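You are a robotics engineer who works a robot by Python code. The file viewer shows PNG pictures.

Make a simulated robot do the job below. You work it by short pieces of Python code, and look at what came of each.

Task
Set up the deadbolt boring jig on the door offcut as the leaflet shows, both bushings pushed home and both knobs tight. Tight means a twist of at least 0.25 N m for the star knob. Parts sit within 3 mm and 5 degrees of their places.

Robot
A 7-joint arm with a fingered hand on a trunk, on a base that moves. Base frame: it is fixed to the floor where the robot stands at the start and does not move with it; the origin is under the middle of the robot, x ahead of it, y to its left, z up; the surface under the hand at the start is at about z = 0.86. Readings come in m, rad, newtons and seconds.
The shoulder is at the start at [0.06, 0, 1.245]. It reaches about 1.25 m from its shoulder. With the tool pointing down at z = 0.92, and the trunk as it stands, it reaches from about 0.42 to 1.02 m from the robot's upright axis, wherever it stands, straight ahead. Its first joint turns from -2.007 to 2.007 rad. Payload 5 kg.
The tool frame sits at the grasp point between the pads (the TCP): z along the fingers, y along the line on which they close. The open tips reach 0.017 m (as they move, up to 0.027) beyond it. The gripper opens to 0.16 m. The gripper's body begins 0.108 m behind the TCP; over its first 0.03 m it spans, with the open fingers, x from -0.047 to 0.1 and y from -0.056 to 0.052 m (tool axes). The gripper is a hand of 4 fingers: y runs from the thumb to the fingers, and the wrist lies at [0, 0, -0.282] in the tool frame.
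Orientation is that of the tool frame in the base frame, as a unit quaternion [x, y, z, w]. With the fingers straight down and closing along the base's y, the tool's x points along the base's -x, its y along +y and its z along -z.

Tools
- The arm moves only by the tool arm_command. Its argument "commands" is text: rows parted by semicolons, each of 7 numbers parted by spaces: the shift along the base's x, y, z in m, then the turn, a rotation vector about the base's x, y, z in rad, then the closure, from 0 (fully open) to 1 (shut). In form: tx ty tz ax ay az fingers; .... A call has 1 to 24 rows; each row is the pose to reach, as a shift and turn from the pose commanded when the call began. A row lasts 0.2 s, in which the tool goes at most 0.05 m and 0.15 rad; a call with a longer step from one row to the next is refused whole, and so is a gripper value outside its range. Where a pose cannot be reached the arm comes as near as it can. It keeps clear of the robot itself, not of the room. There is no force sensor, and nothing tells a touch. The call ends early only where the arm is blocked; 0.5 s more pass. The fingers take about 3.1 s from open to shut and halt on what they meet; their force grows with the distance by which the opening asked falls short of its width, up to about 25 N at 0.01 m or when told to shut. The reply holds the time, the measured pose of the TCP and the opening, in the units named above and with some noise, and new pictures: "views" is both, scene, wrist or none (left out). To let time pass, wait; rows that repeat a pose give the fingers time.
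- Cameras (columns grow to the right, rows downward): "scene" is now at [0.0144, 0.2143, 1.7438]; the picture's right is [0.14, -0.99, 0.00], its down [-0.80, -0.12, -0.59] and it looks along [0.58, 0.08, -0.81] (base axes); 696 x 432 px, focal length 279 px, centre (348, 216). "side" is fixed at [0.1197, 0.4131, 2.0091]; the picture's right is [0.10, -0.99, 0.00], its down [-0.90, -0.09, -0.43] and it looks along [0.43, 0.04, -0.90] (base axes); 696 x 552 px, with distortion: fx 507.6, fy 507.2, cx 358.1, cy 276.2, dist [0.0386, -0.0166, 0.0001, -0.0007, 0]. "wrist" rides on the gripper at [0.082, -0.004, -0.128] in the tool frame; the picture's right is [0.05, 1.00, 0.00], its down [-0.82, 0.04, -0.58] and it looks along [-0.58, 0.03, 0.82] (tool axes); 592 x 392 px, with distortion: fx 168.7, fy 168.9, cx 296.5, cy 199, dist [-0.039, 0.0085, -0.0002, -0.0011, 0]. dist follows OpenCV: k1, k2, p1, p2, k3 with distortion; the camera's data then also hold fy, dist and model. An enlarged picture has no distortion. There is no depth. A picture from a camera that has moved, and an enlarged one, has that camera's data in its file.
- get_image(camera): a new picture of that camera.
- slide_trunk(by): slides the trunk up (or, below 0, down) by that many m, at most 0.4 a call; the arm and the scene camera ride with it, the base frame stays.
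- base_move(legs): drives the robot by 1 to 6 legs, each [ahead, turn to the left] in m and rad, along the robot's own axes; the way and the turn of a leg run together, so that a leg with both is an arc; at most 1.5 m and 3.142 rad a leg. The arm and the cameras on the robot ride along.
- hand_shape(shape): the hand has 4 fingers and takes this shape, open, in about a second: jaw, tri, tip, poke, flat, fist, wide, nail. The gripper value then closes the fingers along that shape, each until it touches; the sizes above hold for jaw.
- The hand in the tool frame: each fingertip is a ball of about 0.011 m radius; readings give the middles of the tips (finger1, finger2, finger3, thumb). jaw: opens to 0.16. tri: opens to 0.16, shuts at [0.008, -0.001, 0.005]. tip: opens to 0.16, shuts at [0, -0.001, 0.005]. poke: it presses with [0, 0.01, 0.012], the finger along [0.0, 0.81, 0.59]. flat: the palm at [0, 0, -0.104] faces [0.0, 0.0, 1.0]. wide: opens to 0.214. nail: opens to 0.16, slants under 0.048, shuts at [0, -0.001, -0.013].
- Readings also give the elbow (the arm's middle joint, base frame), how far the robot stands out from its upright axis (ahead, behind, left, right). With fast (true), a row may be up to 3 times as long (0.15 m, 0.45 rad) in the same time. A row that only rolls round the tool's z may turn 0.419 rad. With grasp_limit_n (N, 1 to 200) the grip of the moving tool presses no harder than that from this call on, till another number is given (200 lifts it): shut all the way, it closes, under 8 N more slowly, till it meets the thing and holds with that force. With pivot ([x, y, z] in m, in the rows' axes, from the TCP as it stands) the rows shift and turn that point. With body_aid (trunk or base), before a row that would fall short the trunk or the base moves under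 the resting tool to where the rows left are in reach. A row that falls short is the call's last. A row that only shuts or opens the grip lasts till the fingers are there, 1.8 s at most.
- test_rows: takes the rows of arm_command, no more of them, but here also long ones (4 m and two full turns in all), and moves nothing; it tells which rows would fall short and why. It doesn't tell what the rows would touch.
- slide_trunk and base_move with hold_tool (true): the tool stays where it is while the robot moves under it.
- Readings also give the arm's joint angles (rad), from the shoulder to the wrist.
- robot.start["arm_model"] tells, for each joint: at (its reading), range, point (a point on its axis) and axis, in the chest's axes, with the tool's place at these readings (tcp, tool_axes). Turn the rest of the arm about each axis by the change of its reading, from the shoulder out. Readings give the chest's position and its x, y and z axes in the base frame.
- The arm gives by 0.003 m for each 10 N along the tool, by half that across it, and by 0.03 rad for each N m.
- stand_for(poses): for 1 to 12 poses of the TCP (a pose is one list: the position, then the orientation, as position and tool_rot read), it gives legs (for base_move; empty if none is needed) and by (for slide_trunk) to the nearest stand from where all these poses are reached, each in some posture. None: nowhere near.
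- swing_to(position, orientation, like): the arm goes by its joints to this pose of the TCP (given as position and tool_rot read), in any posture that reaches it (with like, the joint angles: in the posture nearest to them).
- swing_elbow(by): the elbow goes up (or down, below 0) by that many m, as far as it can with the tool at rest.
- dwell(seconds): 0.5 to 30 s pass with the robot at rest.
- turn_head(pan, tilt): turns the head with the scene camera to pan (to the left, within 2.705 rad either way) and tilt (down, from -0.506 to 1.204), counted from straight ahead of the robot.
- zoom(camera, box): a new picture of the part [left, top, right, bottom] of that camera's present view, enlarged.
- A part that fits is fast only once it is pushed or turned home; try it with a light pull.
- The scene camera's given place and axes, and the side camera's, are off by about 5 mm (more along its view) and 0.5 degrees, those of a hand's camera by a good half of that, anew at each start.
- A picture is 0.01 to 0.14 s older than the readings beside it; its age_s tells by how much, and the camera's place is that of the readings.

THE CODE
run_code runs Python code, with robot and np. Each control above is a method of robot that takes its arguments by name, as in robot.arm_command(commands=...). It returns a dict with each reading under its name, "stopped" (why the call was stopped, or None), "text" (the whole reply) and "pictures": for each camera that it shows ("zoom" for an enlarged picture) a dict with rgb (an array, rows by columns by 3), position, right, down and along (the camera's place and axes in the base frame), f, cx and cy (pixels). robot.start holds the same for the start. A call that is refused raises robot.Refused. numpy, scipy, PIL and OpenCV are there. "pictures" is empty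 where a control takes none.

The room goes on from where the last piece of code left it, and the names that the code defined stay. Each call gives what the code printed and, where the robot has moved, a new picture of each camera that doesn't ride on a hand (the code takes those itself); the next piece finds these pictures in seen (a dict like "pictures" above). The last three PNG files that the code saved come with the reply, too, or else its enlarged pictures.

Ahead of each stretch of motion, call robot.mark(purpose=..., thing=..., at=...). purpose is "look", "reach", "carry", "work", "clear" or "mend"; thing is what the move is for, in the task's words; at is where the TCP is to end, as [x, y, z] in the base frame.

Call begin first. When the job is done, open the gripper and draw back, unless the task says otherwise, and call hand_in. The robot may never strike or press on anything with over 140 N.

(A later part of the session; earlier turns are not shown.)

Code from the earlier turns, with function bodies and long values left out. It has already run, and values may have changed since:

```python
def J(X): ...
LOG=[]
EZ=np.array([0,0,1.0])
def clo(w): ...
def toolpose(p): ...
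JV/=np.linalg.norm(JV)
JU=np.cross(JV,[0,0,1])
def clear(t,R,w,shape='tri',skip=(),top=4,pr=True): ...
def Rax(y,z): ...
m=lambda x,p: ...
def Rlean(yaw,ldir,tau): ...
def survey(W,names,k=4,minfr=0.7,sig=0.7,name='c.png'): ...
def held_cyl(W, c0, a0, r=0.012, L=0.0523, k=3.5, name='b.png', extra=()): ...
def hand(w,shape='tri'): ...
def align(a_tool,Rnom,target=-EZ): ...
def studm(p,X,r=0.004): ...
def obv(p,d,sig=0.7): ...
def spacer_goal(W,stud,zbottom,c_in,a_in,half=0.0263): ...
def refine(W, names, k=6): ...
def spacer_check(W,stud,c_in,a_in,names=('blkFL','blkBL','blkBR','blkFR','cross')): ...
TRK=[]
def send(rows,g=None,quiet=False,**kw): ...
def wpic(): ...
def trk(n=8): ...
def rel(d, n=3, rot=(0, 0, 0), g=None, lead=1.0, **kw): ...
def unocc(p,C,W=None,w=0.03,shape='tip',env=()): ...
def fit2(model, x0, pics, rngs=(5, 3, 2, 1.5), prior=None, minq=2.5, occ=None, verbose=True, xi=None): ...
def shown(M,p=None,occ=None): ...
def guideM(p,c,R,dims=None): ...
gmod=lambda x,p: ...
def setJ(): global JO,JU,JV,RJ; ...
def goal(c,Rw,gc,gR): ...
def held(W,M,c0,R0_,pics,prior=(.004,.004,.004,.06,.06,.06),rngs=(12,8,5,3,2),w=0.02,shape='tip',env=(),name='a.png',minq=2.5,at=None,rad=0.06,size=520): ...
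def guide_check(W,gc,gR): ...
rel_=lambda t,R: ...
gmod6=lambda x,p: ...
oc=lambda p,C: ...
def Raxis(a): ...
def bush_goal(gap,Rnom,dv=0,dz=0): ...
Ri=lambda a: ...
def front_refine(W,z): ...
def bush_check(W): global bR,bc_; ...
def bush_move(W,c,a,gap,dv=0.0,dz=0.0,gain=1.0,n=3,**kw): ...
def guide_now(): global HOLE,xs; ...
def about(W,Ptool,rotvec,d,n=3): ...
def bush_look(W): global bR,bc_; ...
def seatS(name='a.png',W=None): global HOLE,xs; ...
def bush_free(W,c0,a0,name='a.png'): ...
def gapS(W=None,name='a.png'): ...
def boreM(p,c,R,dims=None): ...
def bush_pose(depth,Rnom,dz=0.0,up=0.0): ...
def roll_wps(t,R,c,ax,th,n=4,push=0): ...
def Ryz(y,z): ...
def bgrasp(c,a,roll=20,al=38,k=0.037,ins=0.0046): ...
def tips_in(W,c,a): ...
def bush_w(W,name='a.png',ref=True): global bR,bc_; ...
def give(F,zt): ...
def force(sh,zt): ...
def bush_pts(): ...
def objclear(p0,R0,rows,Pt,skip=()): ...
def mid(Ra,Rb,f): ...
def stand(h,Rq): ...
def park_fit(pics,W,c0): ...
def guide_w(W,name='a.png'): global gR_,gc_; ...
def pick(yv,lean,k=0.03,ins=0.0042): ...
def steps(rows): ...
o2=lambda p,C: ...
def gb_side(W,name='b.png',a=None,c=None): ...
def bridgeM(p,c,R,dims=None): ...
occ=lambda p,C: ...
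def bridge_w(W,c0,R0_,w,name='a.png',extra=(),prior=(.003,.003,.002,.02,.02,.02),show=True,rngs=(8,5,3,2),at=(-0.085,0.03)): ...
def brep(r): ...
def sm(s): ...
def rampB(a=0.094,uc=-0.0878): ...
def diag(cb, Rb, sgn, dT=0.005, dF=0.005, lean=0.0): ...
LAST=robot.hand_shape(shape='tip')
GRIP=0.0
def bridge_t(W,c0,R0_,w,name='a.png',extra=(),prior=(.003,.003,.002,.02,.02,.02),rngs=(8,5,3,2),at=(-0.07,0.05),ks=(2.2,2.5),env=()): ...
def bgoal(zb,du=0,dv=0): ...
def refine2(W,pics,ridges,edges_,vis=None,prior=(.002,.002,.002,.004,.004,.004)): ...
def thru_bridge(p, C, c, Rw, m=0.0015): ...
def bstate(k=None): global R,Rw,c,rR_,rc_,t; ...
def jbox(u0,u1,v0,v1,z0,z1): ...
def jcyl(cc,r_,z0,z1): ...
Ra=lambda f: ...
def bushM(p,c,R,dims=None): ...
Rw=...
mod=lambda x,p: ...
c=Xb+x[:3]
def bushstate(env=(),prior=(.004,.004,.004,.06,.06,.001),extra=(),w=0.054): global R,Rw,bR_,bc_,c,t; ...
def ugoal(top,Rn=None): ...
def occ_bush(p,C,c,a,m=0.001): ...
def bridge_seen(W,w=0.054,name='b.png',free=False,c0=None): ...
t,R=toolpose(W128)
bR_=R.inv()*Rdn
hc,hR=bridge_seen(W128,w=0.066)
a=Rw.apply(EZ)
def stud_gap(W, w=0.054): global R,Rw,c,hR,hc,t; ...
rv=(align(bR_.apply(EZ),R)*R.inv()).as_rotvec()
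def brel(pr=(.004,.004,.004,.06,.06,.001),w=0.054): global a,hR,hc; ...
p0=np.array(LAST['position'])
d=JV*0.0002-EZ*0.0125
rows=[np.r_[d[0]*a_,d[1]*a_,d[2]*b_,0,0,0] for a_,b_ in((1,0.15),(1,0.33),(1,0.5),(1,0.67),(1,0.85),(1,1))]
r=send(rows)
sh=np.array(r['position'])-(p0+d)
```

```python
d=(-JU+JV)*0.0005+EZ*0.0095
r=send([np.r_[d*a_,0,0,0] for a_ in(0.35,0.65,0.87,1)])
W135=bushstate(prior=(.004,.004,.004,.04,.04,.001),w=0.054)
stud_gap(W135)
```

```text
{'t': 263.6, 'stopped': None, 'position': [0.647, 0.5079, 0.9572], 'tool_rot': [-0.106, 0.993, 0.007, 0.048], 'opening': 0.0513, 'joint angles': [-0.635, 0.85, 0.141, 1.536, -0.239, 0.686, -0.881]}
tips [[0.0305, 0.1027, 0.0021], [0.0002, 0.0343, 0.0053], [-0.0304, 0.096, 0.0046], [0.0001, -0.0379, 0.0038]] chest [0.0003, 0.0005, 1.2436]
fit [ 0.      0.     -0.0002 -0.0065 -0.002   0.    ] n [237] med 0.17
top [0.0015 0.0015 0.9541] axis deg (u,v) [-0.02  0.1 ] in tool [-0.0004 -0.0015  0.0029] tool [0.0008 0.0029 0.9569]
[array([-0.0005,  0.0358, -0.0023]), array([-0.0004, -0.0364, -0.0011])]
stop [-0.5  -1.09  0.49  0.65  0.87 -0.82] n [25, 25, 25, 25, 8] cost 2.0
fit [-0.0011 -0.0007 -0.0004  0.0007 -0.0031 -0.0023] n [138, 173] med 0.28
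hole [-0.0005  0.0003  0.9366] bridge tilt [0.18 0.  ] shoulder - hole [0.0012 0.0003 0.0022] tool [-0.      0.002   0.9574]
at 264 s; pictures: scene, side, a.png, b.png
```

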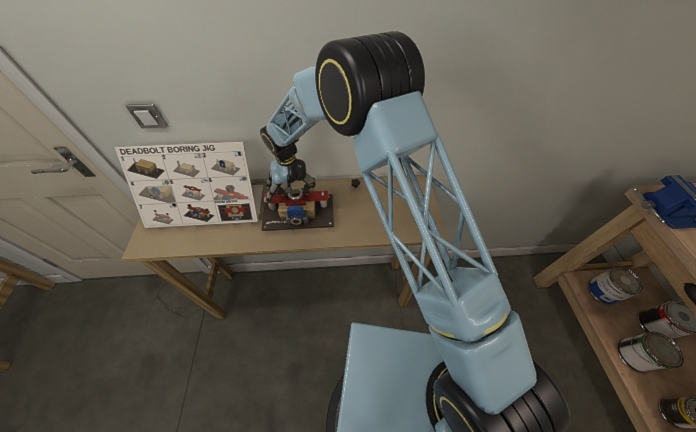

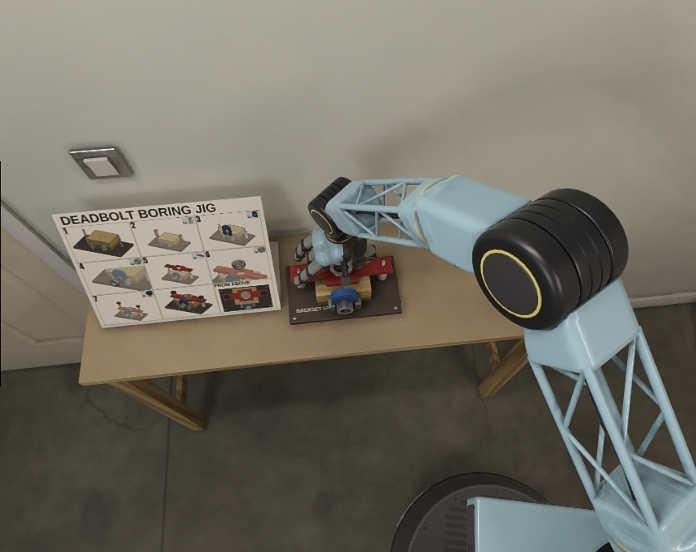

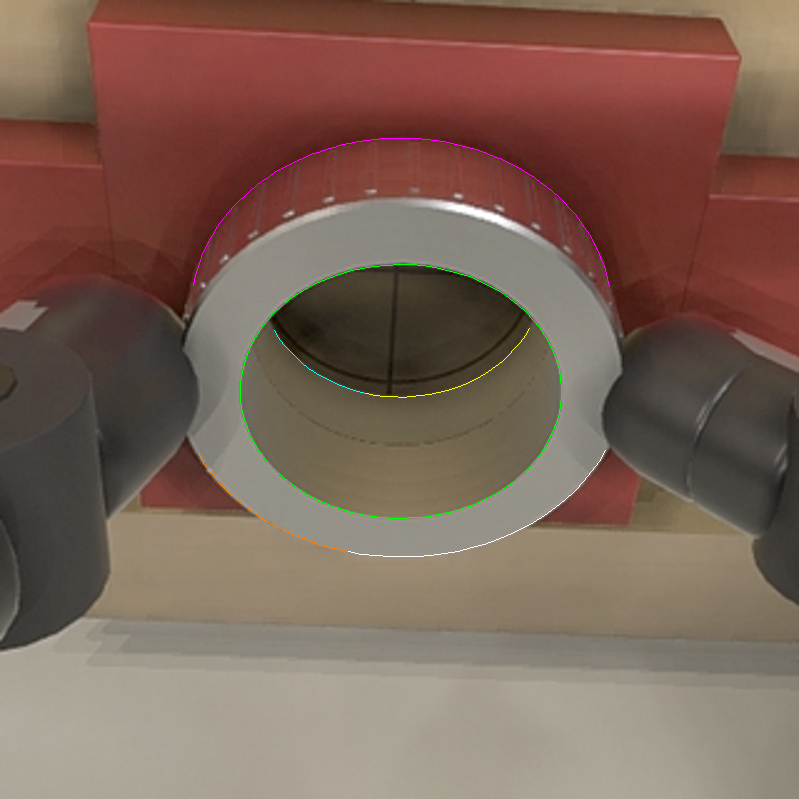

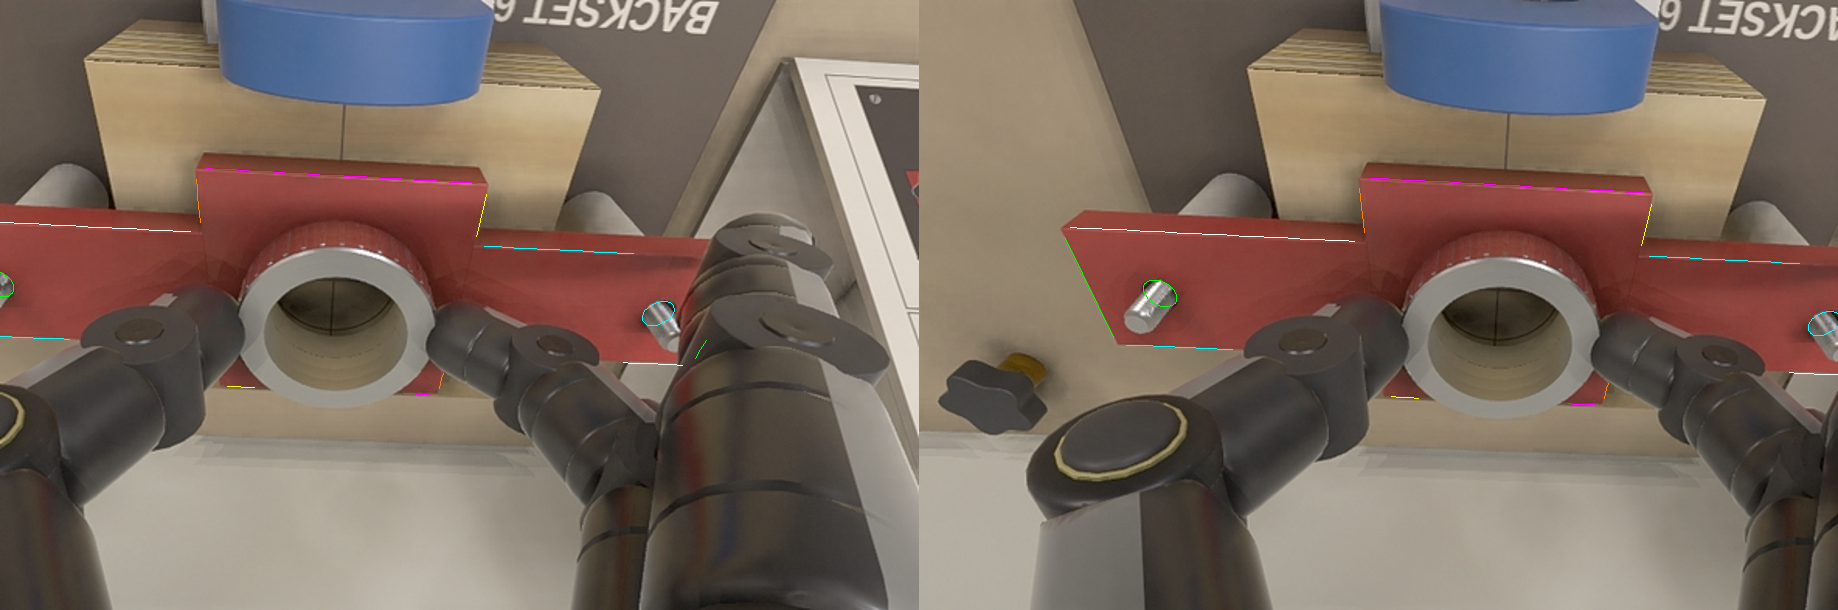

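```python
for p_,cp,cR_,pos in TRK:
    if 60<=p_['stop']<=97:
        tt_,RR_=toolpose(p_); sh=pos-cp; zt=RR_.apply(EZ); F=force(sh,zt)
        print(p_['stop'],p_.get('t'),np.round(J(tt_),4),'z',np.round([zt@JU,zt@JV,zt[2]],2),'y',np.round([RR_.apply([0,1,0])@JU,RR_.apply([0,1,0])@JV],2),'F',np.round([F@JU,F@JV,F[2]],0))
print([ (r_['t'],np.round(J(np.array(r_['position'])),4).tolist(),r_['opening']) for r_ in LOG if 100<r_['t']<190])
```

```text
60 None [-0.1371  0.0049  0.9214] z [ 0.69 -0.02 -0.73] y [0.02 1.  ] F [5047. -989. 5787.]
61 None [-0.105  -0.0014  0.9072] z [ 0.75  0.21 -0.62] y [-0.03  0.96] F [4827. -895. 6088.]
62 None [-0.1026 -0.0002  0.9051] z [ 0.75  0.21 -0.62] y [-0.03  0.96] F [4827. -895. 6094.]
63 None [-0.1017 -0.0012  0.9045] z [ 0.75  0.21 -0.63] y [-0.03  0.96] F [4830. -893. 6084.]
64 None [-0.1017 -0.0009  0.9116] z [ 0.61  0.29 -0.74] y [0.03 0.92] F [5215. -665. 5515.]
65 None [-0.1321 -0.0004  0.9114] z [ 0.61  0.29 -0.74] y [0.03 0.92] F [5221. -661. 5518.]
66 None [-0.1137 -0.0032  0.909 ] z [ 0.66  0.52 -0.54] y [0.02 0.71] F [4853. -741. 6067.]
67 None [-0.1116 -0.0021  0.9104] z [ 0.66  0.52 -0.54] y [0.02 0.71] F [4842. -739. 6060.]
68 None [-0.0989 -0.0026  0.9116] z [ 0.66  0.52 -0.54] y [0.02 0.71] F [4865. -741. 6077.]
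69 None [-0.0948 -0.0014  0.9104] z [ 0.66  0.52 -0.54] y [0.02 0.71] F [4867. -735. 6062.]
70 None [-0.0937 -0.0011  0.9096] z [ 0.66  0.53 -0.54] y [0.02 0.71] F [4841. -726. 6060.]
71 None [-0.0933 -0.0011  0.9095] z [ 0.65  0.53 -0.54] y [0.02 0.7 ] F [4830. -720. 6055.]
72 None [-0.0974 -0.0025  0.9095] z [ 0.66  0.53 -0.54] y [0.01 0.71] F [4862. -745. 6079.]
73 None [-0.1007 -0.002   0.9094] z [ 0.66  0.52 -0.54] y [0.02 0.71] F [4863. -750. 6072.]
74 None [-0.0935 -0.2     0.9072] z [ 0.04  0.73 -0.68] y [ 1.   -0.01] F [4655.  797. 4669.]
75 None [-0.0949 -0.1994  0.8975] z [ 0.04  0.73 -0.68] y [ 1.   -0.01] F [4650.  790. 4674.]
76 None [-0.0661 -0.0011  0.9477] z [-0.01  0.   -1.  ] y [ 1. -0.] F [4532. -968. 3144.]
77 None [-0.0649  0.0005  0.9498] z [-0.  0. -1.] y [ 1. -0.] F [4543. -954. 3148.]
78 None [-0.0773  0.0021  0.9882] z [-0.03  0.01 -1.  ] y [-1. -0.] F [4462. -942. 3087.]
79 None [-0.0717 -0.0021  0.9857] z [-0.03  0.01 -1.  ] y [-1. -0.] F [4445. -954. 3088.]
80 None [-0.0683 -0.0025  0.9787] z [-0.03  0.01 -1.  ] y [-1. -0.] F [4458. -953. 3089.]
81 None [-0.07   -0.0015  0.948 ] z [-0.03  0.01 -1.  ] y [-1. -0.] F [4451. -956. 3097.]
82 None [-0.07   -0.0029  0.9463] z [-0.03  0.01 -1.  ] y [-1. -0.] F [4459. -951. 3081.]
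83 None [-0.087  -0.1989  0.9237] z [-0.13  0.63 -0.77] y [0.98 0.2 ] F [4176.  920. 4004.]
84 None [-0.0907 -0.1987  0.8941] z [-0.13  0.63 -0.77] y [0.98 0.2 ] F [4173.  925. 4010.]
85 None [-0.0925 -0.199   0.9135] z [-0.13  0.63 -0.77] y [0.98 0.2 ] F [4167.  914. 3998.]
86 None [-0.1157  0.0022  0.9114] z [ 0.77  0.42 -0.47] y [-0.01  0.75] F [ 4500. -1008.  6347.]
87 None [-0.1124 -0.0004  0.908 ] z [ 0.79  0.4  -0.46] y [-0.    0.76] F [ 4442. -1038.  6377.]
88 None [-0.1036 -0.0004  0.9093] z [ 0.79  0.4  -0.47] y [-0.    0.76] F [ 4450. -1033.  6378.]
89 None [-0.0975  0.      0.9094] z [ 0.79  0.4  -0.47] y [0.   0.76] F [ 4446. -1022.  6370.]
90 None [-0.0971  0.0004  0.9087] z [ 0.79  0.4  -0.47] y [0.01 0.75] F [ 4432. -1010.  6366.]
91 None [-0.0984  0.0055  0.9111] z [ 0.79  0.4  -0.46] y [-0.    0.75] F [ 4436. -1013.  6391.]
92 None [-0.1171 -0.0021  0.9097] z [ 0.79  0.4  -0.46] y [-0.    0.75] F [ 4431. -1047.  6391.]
93 None [-0.1064  0.0028  0.9081] z [ 0.79  0.4  -0.46] y [0.   0.76] F [ 4432. -1041.  6379.]
94 None [-0.1068  0.006   0.9078] z [ 0.79  0.41 -0.47] y [0.   0.75] F [4422. -993. 6363.]
95 None [-0.1177  0.0065  0.9083] z [ 0.79  0.4  -0.46] y [-0.    0.75] F [ 4442. -1052.  6402.]
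96 None [ 0.0212 -0.3841  0.9522] z [-0. -0. -1.] y [0. 1.] F [4566. -988. 3155.]
97 None [ 0.0215 -0.3832  0.8897] z [ 0.    0.03 -1.  ] y [-0.  1.] F [4574. -872. 3151.]
[(100.9, [-0.1023, 0.0021, 0.9069], 0.0479), (102.5, [-0.1019, 0.0028, 0.9078], 0.0366), (104.3, [-0.1159, 0.0052, 0.9085], 0.0363), (105.7, [-0.1041, 0.004, 0.9104], 0.0363), (107.8, [-0.1041, 0.0009, 0.9122], 0.0359), (108.6, [-0.0989, 0.0017, 0.9109], 0.0358), (109.5, [-0.0968, 0.0039, 0.9137], 0.0358), (111.3, [-0.0978, 0.0022, 0.9128], 0.0498), (114.7, [-0.1162, 0.0021, 0.9094], 0.0085), (115.8, [-0.1121, 0.0011, 0.9114], 0.0085), (117.0, [-0.111, 0.0014, 0.9107], 0.0097), (118.3, [-0.1223, 0.0029, 0.9116], 0.0091), (120.0, [-0.1287, 0.0072, 0.9169], 0.0511), (121.2, [-0.101, 0.0065, 0.9173], 0.0471), (122.7, [-0.1012, 0.0056, 0.9188], 0.0288), (124.7, [-0.1374, 0.0028, 0.9217], 0.0171), (126.8, [-0.1069, -0.0004, 0.9064], 0.0498), (127.7, [-0.1035, 0.0006, 0.9062], 0.0453), (129.3, [-0.1017, 0.001, 0.9047], 0.0365), (130.6, [-0.1019, -0.0004, 0.9099], 0.035), (132.0, [-0.1336, 0.0002, 0.9109], 0.033), (133.8, [-0.1163, -0.0017, 0.9081], 0.0328), (134.3, [-0.1151, -0.0006, 0.9082], 0.0328), (135.2, [-0.1011, -0.0014, 0.9113], 0.0328), (136.1, [-0.0972, -0.0011, 0.9092], 0.0328), (136.8, [-0.0963, -0.0002, 0.9086], 0.033), (137.5, [-0.096, -0.0002, 0.9085], 0.0334), (138.3, [-0.0958, -0.0009, 0.9086], 0.0334), (139.6, [-0.0999, -0.0012, 0.9092], 0.0343), (140.3, [-0.1028, -0.0013, 0.9078], 0.0341), (144.6, [-0.0947, -0.196, 0.9077], 0.0334), (146.9, [-0.0956, -0.198, 0.8978], 0.053), (150.0, [-0.0673, 0.0019, 0.9499], 0.0342), (152.6, [-0.0678, 0.0043, 0.9496], 0.0116), (156.8, [-0.0763, 0.0043, 0.9895], 0.0116), (157.7, [-0.0711, -0.0006, 0.9871], 0.0116), (158.9, [-0.0665, -0.0016, 0.98], 0.0116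), (160.1, [-0.0689, -0.0014, 0.9493], 0.0116), (162.4, [-0.0681, -0.0012, 0.9454], 0.0349), (167.6, [-0.0884, -0.1978, 0.9234], 0.0527), (168.9, [-0.093, -0.1963, 0.8957], 0.0498), (170.8, [-0.0932, -0.1979, 0.9149], 0.0347), (174.7, [-0.1185, 0.0022, 0.9088], 0.0341), (175.7, [-0.1145, 0.0, 0.9056], 0.0341), (177.0, [-0.1054, 0.0003, 0.9078], 0.0347), (177.9, [-0.1001, 0.0007, 0.908], 0.0345), (178.9, [-0.0981, 0.0018, 0.9081], 0.0348), (181.0, [-0.0995, 0.0045, 0.9101], 0.0477), (183.4, [-0.1187, -0.0008, 0.9088], 0.0231), (184.9, [-0.1059, 0.0031, 0.9069], 0.0275), (186.1, [-0.1076, 0.0076, 0.908], 0.0228), (187.9, [-0.1196, 0.0071, 0.9095], 0.0206)]
at 264 s; pictures: none, as the robot has not moved
```

```python
robot.mark(purpose='mend',thing='large bushing',at=[float(x) for x in t+EZ*0.011])
zs_=[0.004,0.012,0.028,0.050,0.066,0.070,0.062,0.044,0.026,0.015,0.0095]
clear(t+EZ*0.07,R,0.05,'tip',skip=('bushL',))
r=send([np.r_[EZ*z_,0,0,0] for z_ in zs_])
W136=brel()
```

```text
[(20.4, 'leaflet', 'f3'), (57.3, 'leaflet', 'f1'), (61.2, 'studL', 'f1'), (67.0, 'studL', 'f3')]
{'t': 266.2, 'stopped': None, 'position': [0.6443, 0.5093, 0.9695], 'tool_rot': [-0.106, 0.993, 0.007, 0.048], 'opening': 0.0513, 'joint angles': [-0.641, 0.834, 0.136, 1.539, -0.227, 0.696, -0.888]}
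tips [[0.0305, 0.1027, 0.0021], [0.0002, 0.0343, 0.0053], [-0.0304, 0.096, 0.0046], [0.0001, -0.0379, 0.0038]] chest [0.0002, 0.0009, 1.245]
fit [-0.0002 -0.0001  0.0002  0.0001 -0.0018 -0.    ] n [238] med 0.12
top [-0.      0.0019  0.9668] axis deg (u,v) [-0.02  0.18] in tool [-0.0003 -0.0015  0.0027] tool [-0.0005  0.0034  0.9695]
[array([-0.0003,  0.0358, -0.0024]), array([-0.0001, -0.0364, -0.0013])]
fit [-0.0003  0.0004  0.0002 -0.001   0.0028 -0.0005] n [160, 174] med 0.21
hole [0.0005 0.0011 0.9372] bridge tilt [-0.17 -0.02] shank end - hole [-0.0005  0.0008  0.0029] shoulder - hole [-0.0005  0.0008  0.0139]
at 266 s; pictures: scene, side, a.png, b.png
```

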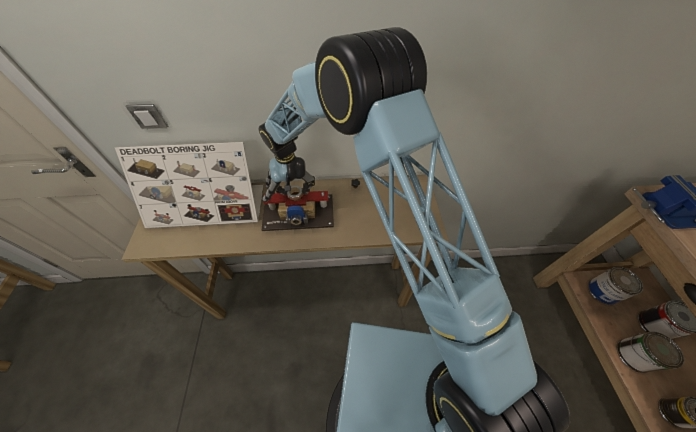

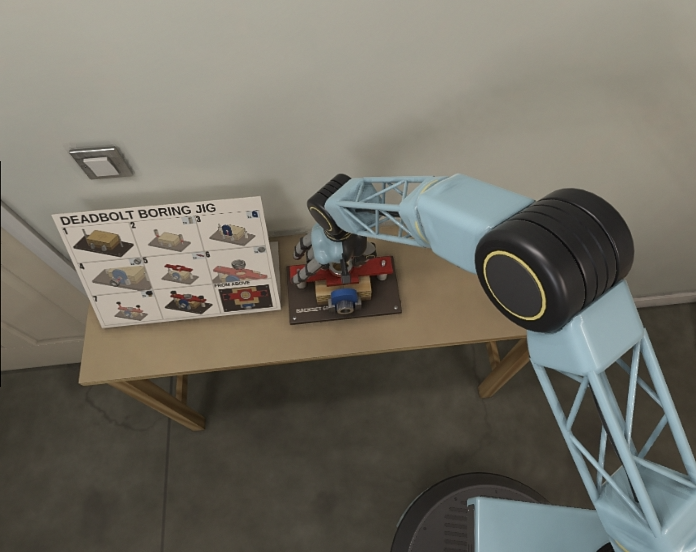

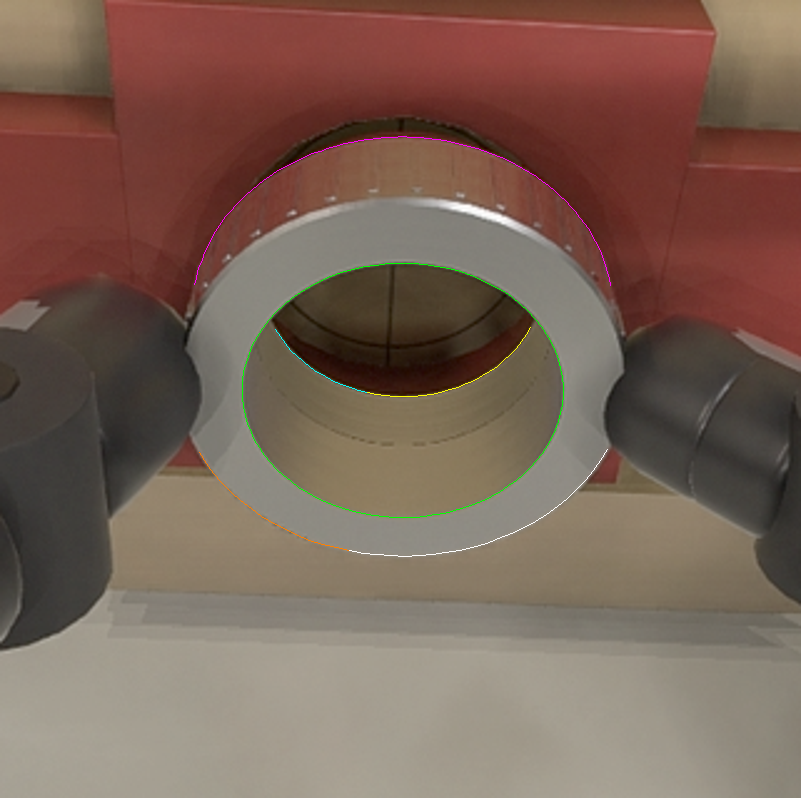

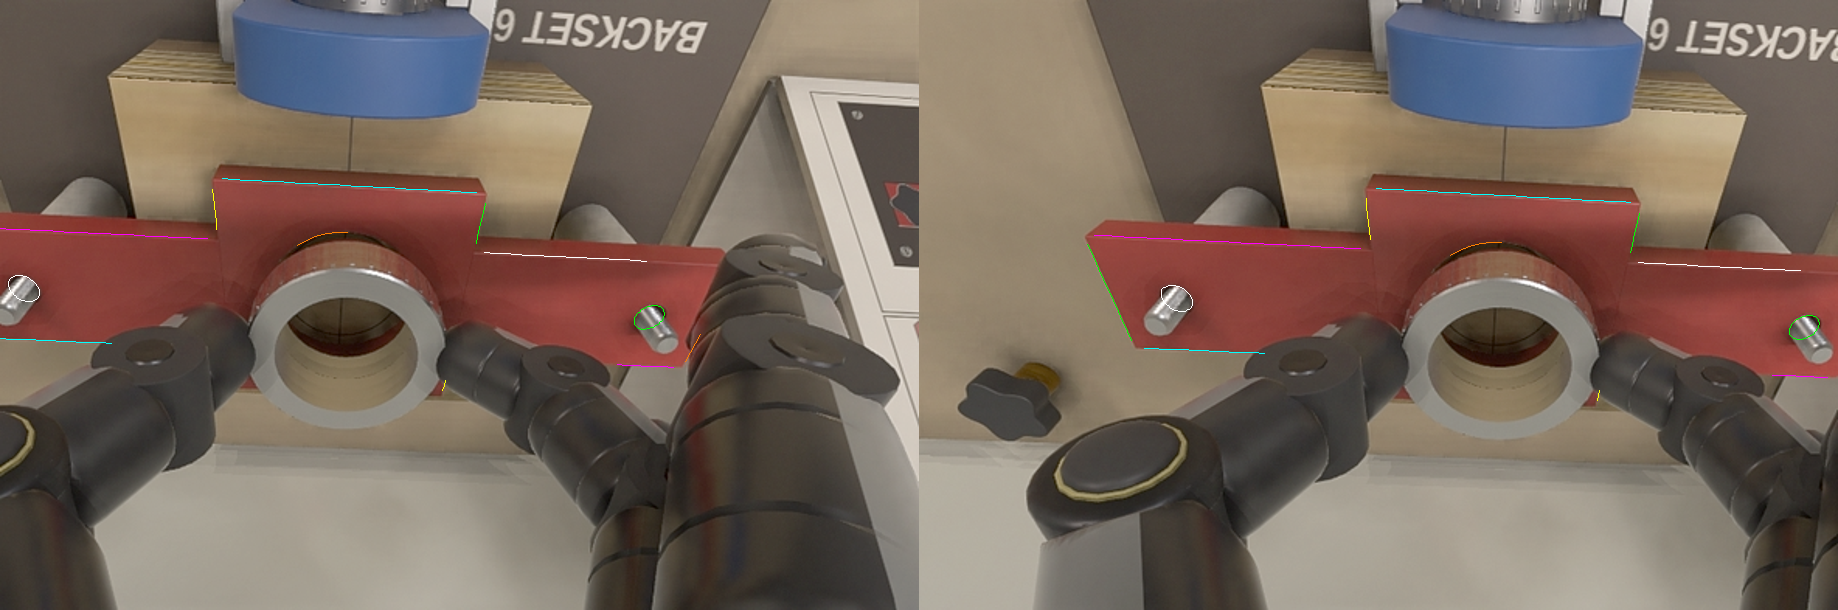

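```python
robot.mark(purpose='work',thing='large bushing',at=[float(x) for x in t-EZ*0.014])
p0=np.array(LAST['position']); d=JU*0.0003-JV*0.0005-EZ*0.012
rows=[np.r_[d[0]*a_,d[1]*a_,d[2]*b_,0,0,0] for a_,b_ in((1,0.08),(1,0.2),(1,0.35),(1,0.52),(1,0.7),(1,0.87),(1,1))]
r=send(rows); sh=np.array(r['position'])-(p0+d); print('short',np.round(sh,4))
W137=brel()
```

```text
{'t': 267.9, 'stopped': None, 'position': [0.647, 0.5079, 0.9573], 'tool_rot': [-0.106, 0.993, 0.007, 0.048], 'opening': 0.0509, 'joint angles': [-0.639, 0.852, 0.134, 1.538, -0.23, 0.682, -0.887]}
tips [[0.0305, 0.1027, 0.0021], [0.0002, 0.0343, 0.0053], [-0.0304, 0.096, 0.0046], [0.0001, -0.0379, 0.0038]] chest [0.0001, 0.0012, 1.245]
short [ 0.0023 -0.001  -0.0002]
fit [ 0.0002  0.0001 -0.0003 -0.0017  0.0082  0.    ] n [230] med 0.24
top [ 0.0015 -0.0008  0.9543] axis deg (u,v) [-0.32  0.13] in tool [-0.0005 -0.0014  0.003 ] tool [0.0007 0.0006 0.9573]
[array([-0.0005,  0.0358, -0.0022]), array([-0.0004, -0.0365, -0.001 ])]
fit [-0.     -0.001   0.0005  0.0027 -0.0094 -0.0016] n [141, 175] med 0.33
hole [ 0.0005 -0.0002  0.9375] bridge tilt [0.56 0.04] shank end - hole [ 0.0009 -0.0005 -0.0099] shoulder - hole [ 0.0009 -0.0006  0.0011]
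at 268 s; pictures: scene, side, a.png, b.png
```

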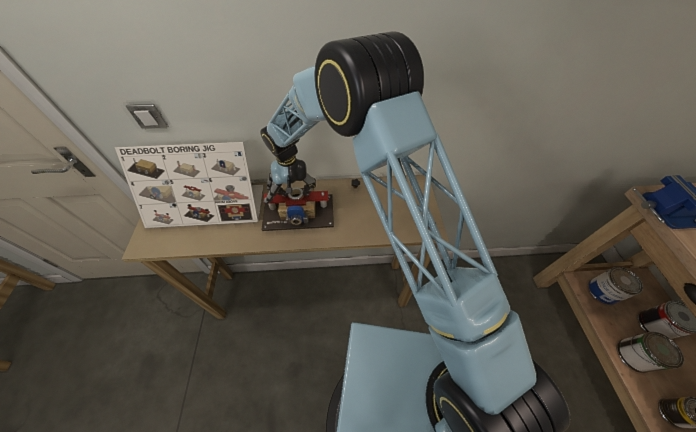

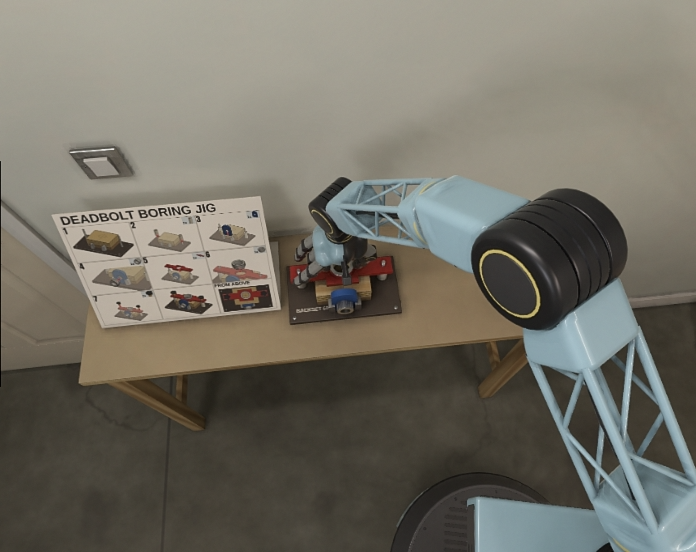

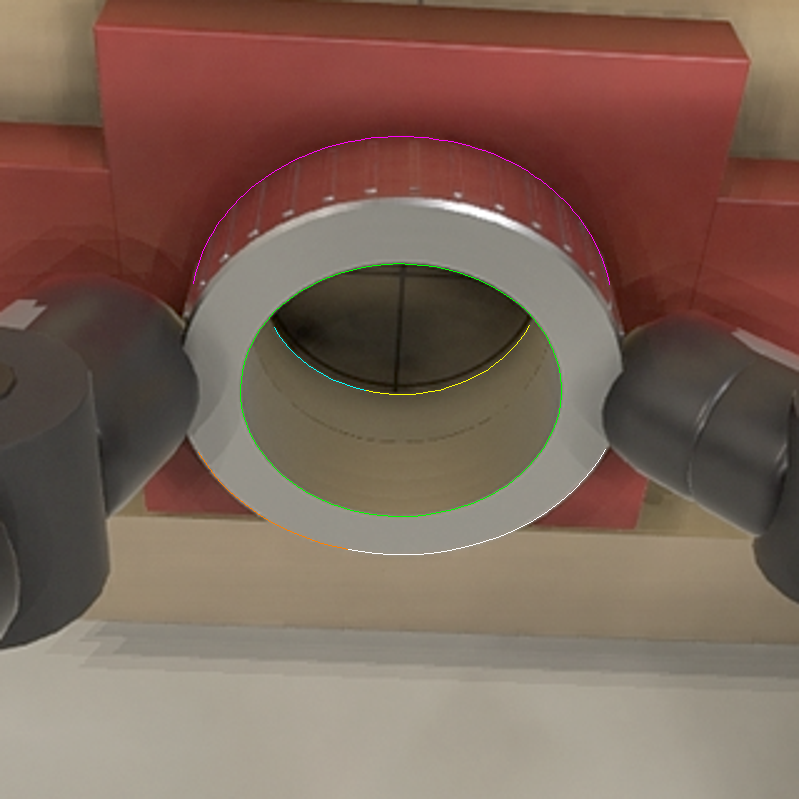

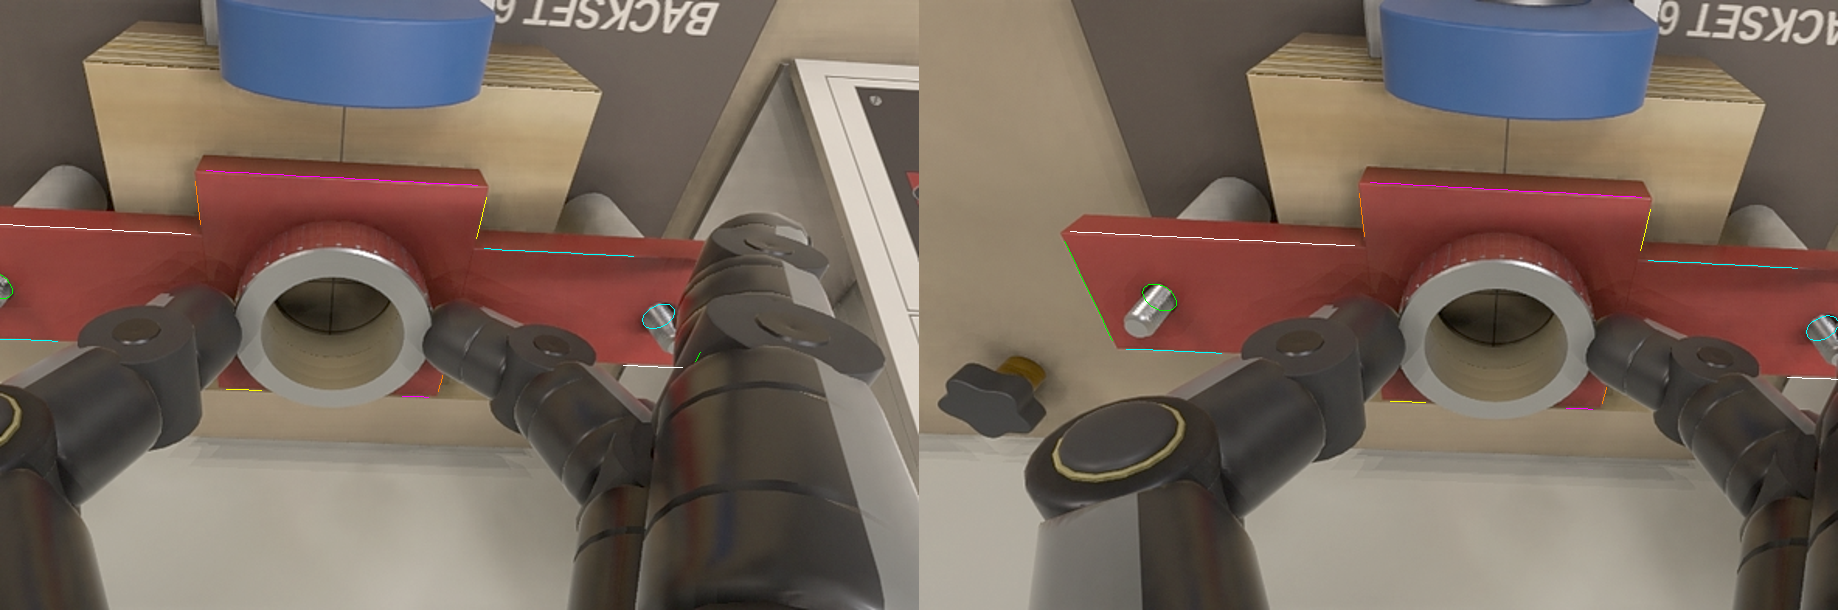

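```python
d=-JU*0.0008+JV*0.0008-EZ*0.0003
r=send([np.r_[d,0,0,0]])
W138=brel()
```

```text
{'t': 268.6, 'stopped': None, 'position': [0.6449, 0.5071, 0.9559], 'tool_rot': [-0.105, 0.993, 0.008, 0.049], 'opening': 0.0509, 'joint angles': [-0.641, 0.85, 0.134, 1.541, -0.232, 0.679, -0.885]}
tips [[0.0305, 0.1027, 0.0021], [0.0002, 0.0343, 0.0053], [-0.0304, 0.096, 0.0046], [0.0001, -0.0379, 0.0038]] chest [0.0001, 0.0011, 1.245]
fit [ 0.0001  0.     -0.0001 -0.0007 -0.0094 -0.    ] n [233] med 0.25
top [-0.0009  0.0009  0.954 ] axis deg (u,v) [ 0.21 -0.01] in tool [-0.0006 -0.0014  0.0032] tool [-0.0018  0.0023  0.9571]
[array([-0.0006,  0.0357, -0.002 ]), array([-0.0006, -0.0365, -0.0009])]
fit [-0.0011 -0.0002  0.0006  0.0043 -0.0087 -0.0025] n [142, 168] med 0.29
hole [-0.0005  0.0008  0.9376] bridge tilt [0.54 0.14] shank end - hole [-0.0004  0.0001 -0.0103] shoulder - hole [-0.0004  0.0001  0.0007]
at 269 s; pictures: scene, side, a.png, b.png
```

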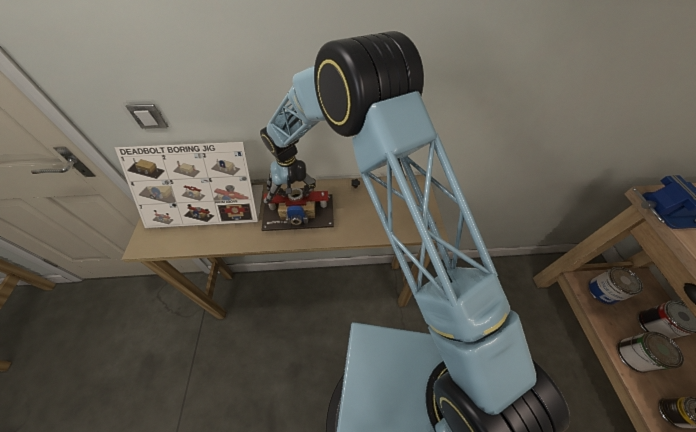

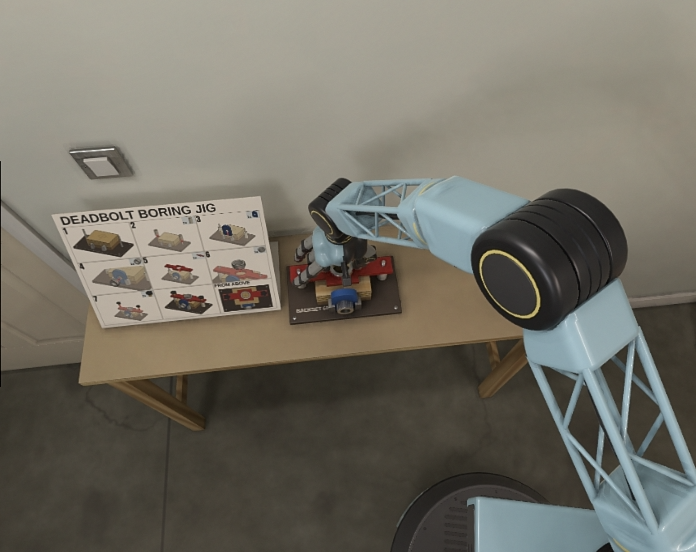

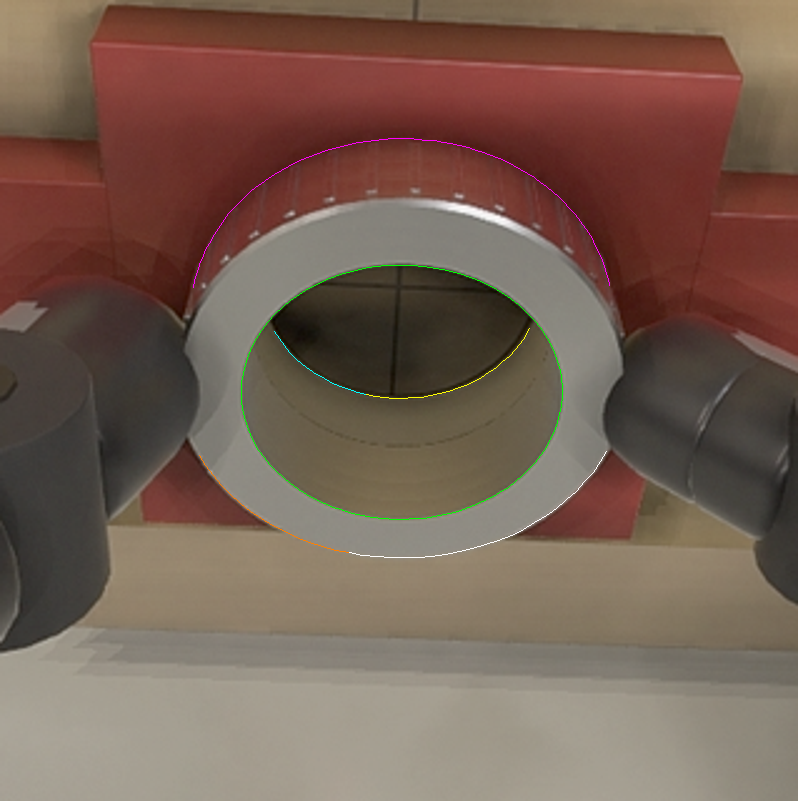

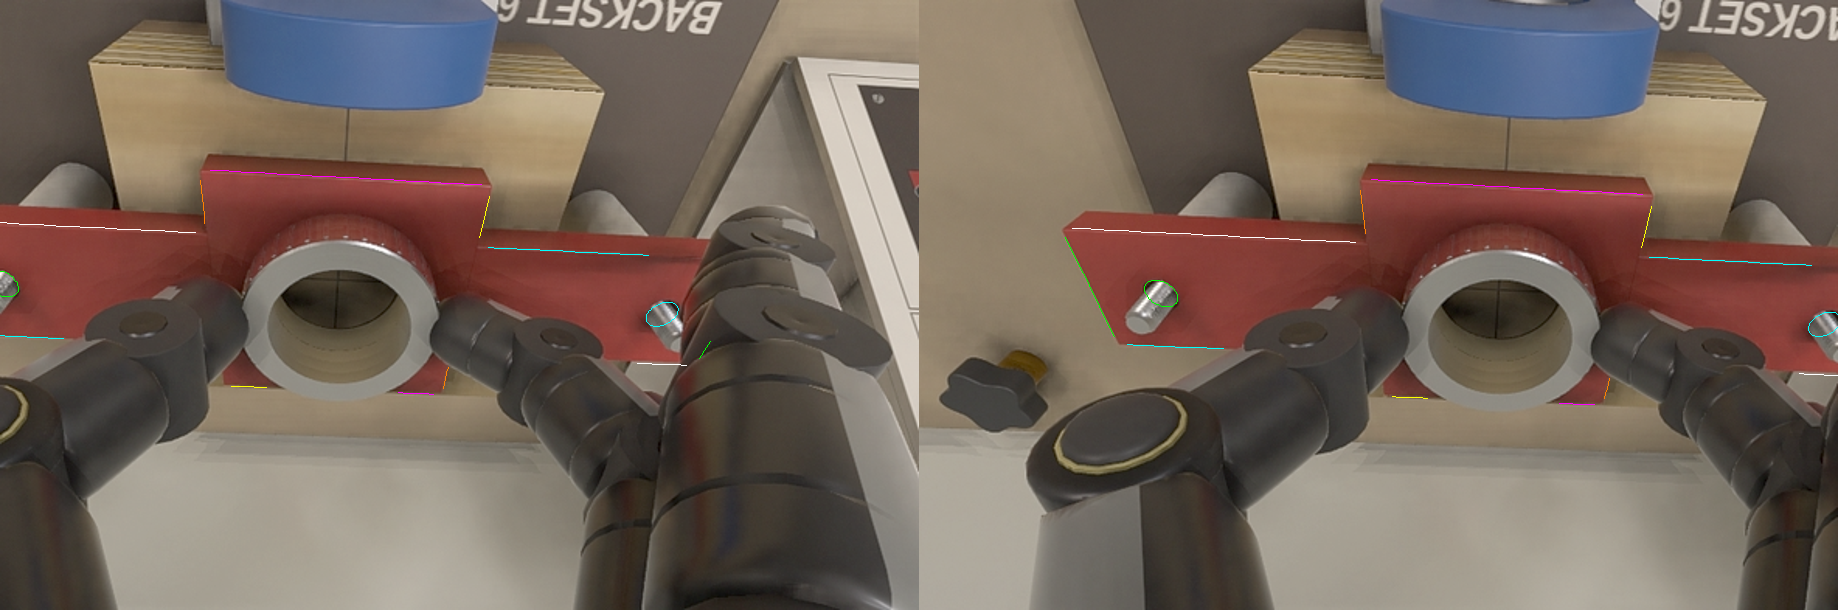

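```python
p0=np.array(LAST['position']); d=-EZ*0.0095
rows=[np.r_[d*b_,0,0,0] for b_ in(0.15,0.35,0.6,0.85,1,1)]
r=send(rows,[GRIP,clo(0.040)]+[clo(0.040)]*4,grasp_limit_n=24); sh=np.array(r['position'])-(p0+d); print('short',np.round(sh,4),'force',np.round(force(sh,R.apply(EZ)),1))
W139=brel()
```

```text
{'t': 269.9, 'stopped': None, 'position': [0.6451, 0.508, 0.9552], 'tool_rot': [-0.105, 0.993, 0.002, 0.049], 'opening': 0.0507, 'joint angles': [-0.649, 0.857, 0.126, 1.531, -0.237, 0.688, -0.874]}
tips [[0.0295, 0.1052, -0.0006], [0.0003, 0.0337, 0.005], [-0.0302, 0.0956, 0.0048], [0.0004, -0.0376, 0.0043]] chest [-0.0008, -0.0002, 1.2446]
short [0.0002 0.0009 0.0088] force [ 4.1  6.7 29.8]
fit [-0.0002 -0.0001  0.0008  0.009   0.0046 -0.    ] n [209] med 0.18
top [-0.0003  0.0002  0.953 ] axis deg (u,v) [ 0.04 -0.19] in tool [-0.0004 -0.0015  0.0023] tool [-0.001   0.0017  0.9553]
[array([-0.0004,  0.0352, -0.003 ]), array([-0.0007, -0.0361, -0.0017])]
fit [-0.0006 -0.0002  0.0005  0.0004 -0.0064 -0.0029] n [144, 164] med 0.29
hole [0.0001 0.0006 0.9375] bridge tilt [ 0.36 -0.06] shank end - hole [-0.0003 -0.0005 -0.0112] shoulder - hole [-0.0003 -0.0005 -0.0002]
at 270 s; pictures: scene, side, a.png, b.png
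```

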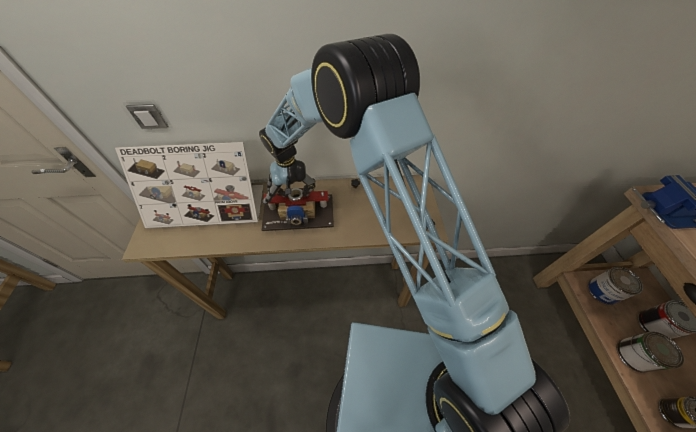

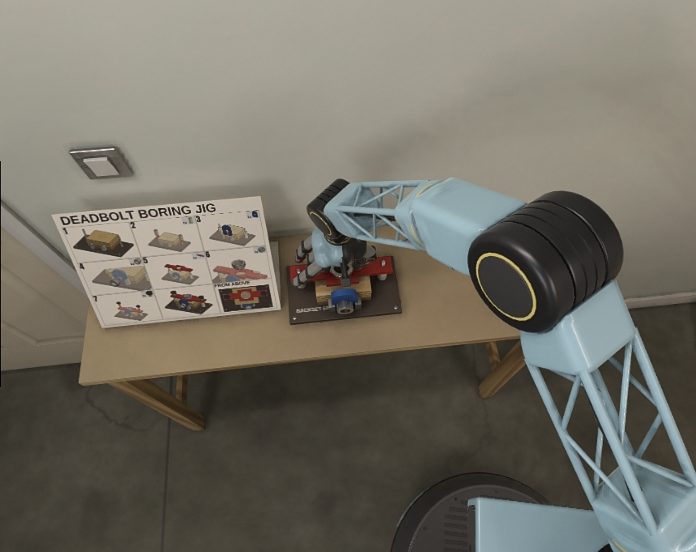

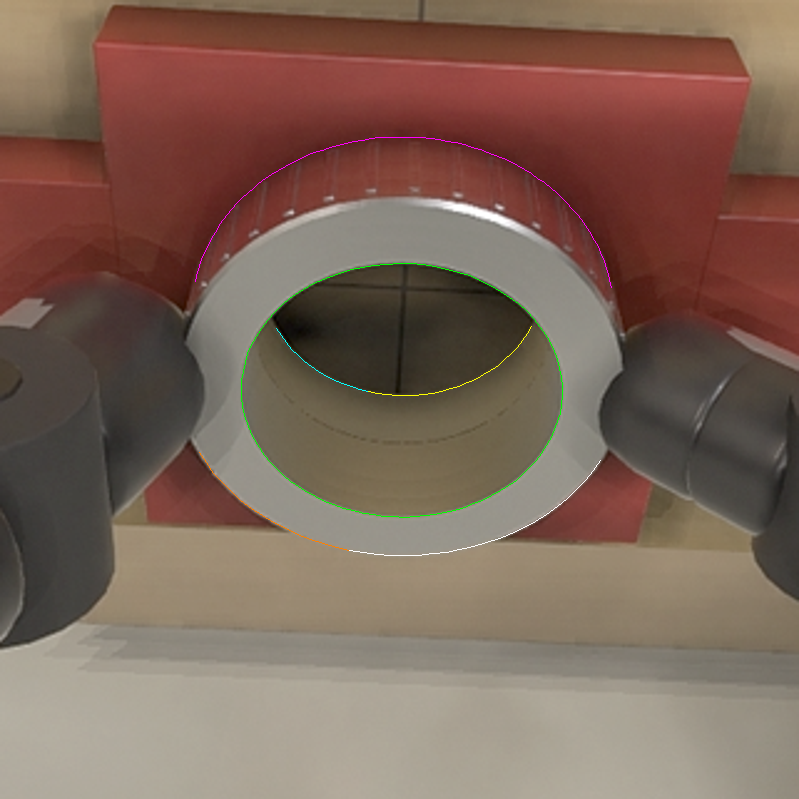

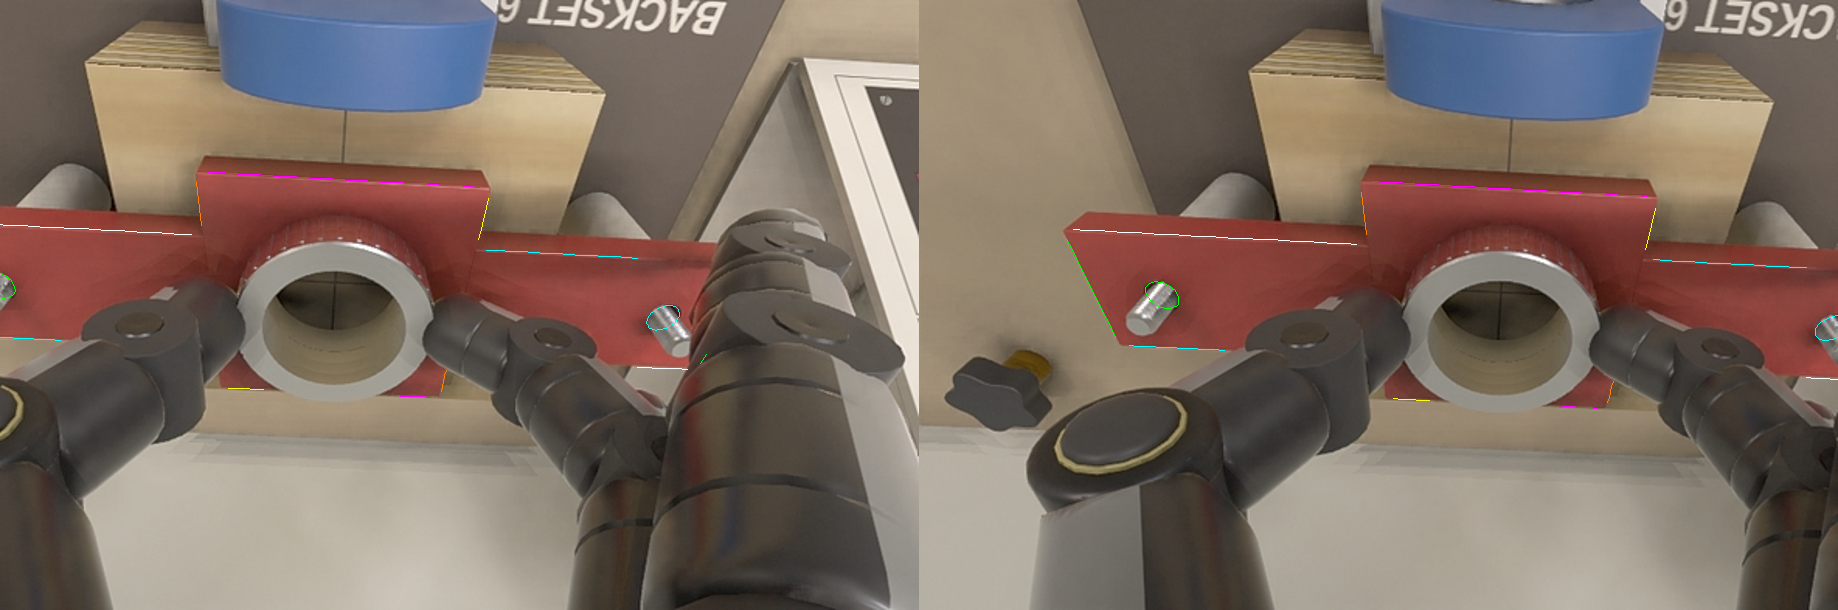

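```python
d=EZ*0.0102+JV*0.0004
r=send([np.r_[d*b_,0,0,0] for b_ in(0.4,0.8,1)])
W140=brel()
```

```text
{'t': 271.0, 'stopped': None, 'position': [0.6454, 0.5081, 0.9567], 'tool_rot': [-0.108, 0.993, 0.008, 0.049], 'opening': 0.0505, 'joint angles': [-0.641, 0.85, 0.136, 1.539, -0.234, 0.681, -0.883]}
tips [[0.0295, 0.1052, -0.0006], [0.0003, 0.0337, 0.005], [-0.0302, 0.0956, 0.0048], [0.0004, -0.0376, 0.0043]] chest [-0.0004, 0.0006, 1.2454]
fit [ 0.0001 -0.     -0.0004 -0.0037 -0.0022 -0.    ] n [233] med 0.28
top [-0.0009  0.0003  0.9544] axis deg (u,v) [0.04 0.36] in tool [-0.0005 -0.0016  0.0027] tool [-0.0017  0.0019  0.957 ]
[array([-0.0006,  0.0353, -0.0022]), array([-0.0007, -0.036 , -0.0019])]
fit [-0.001  -0.001   0.0006  0.0025 -0.0072 -0.004 ] n [146, 179] med 0.34
hole [-0.0005 -0.0001  0.9376] bridge tilt [0.44 0.05] shank end - hole [-0.0004  0.0006 -0.0099] shoulder - hole [-0.0004  0.0005  0.0011]
at 271 s; pictures: scene, side, a.png, b.png
```

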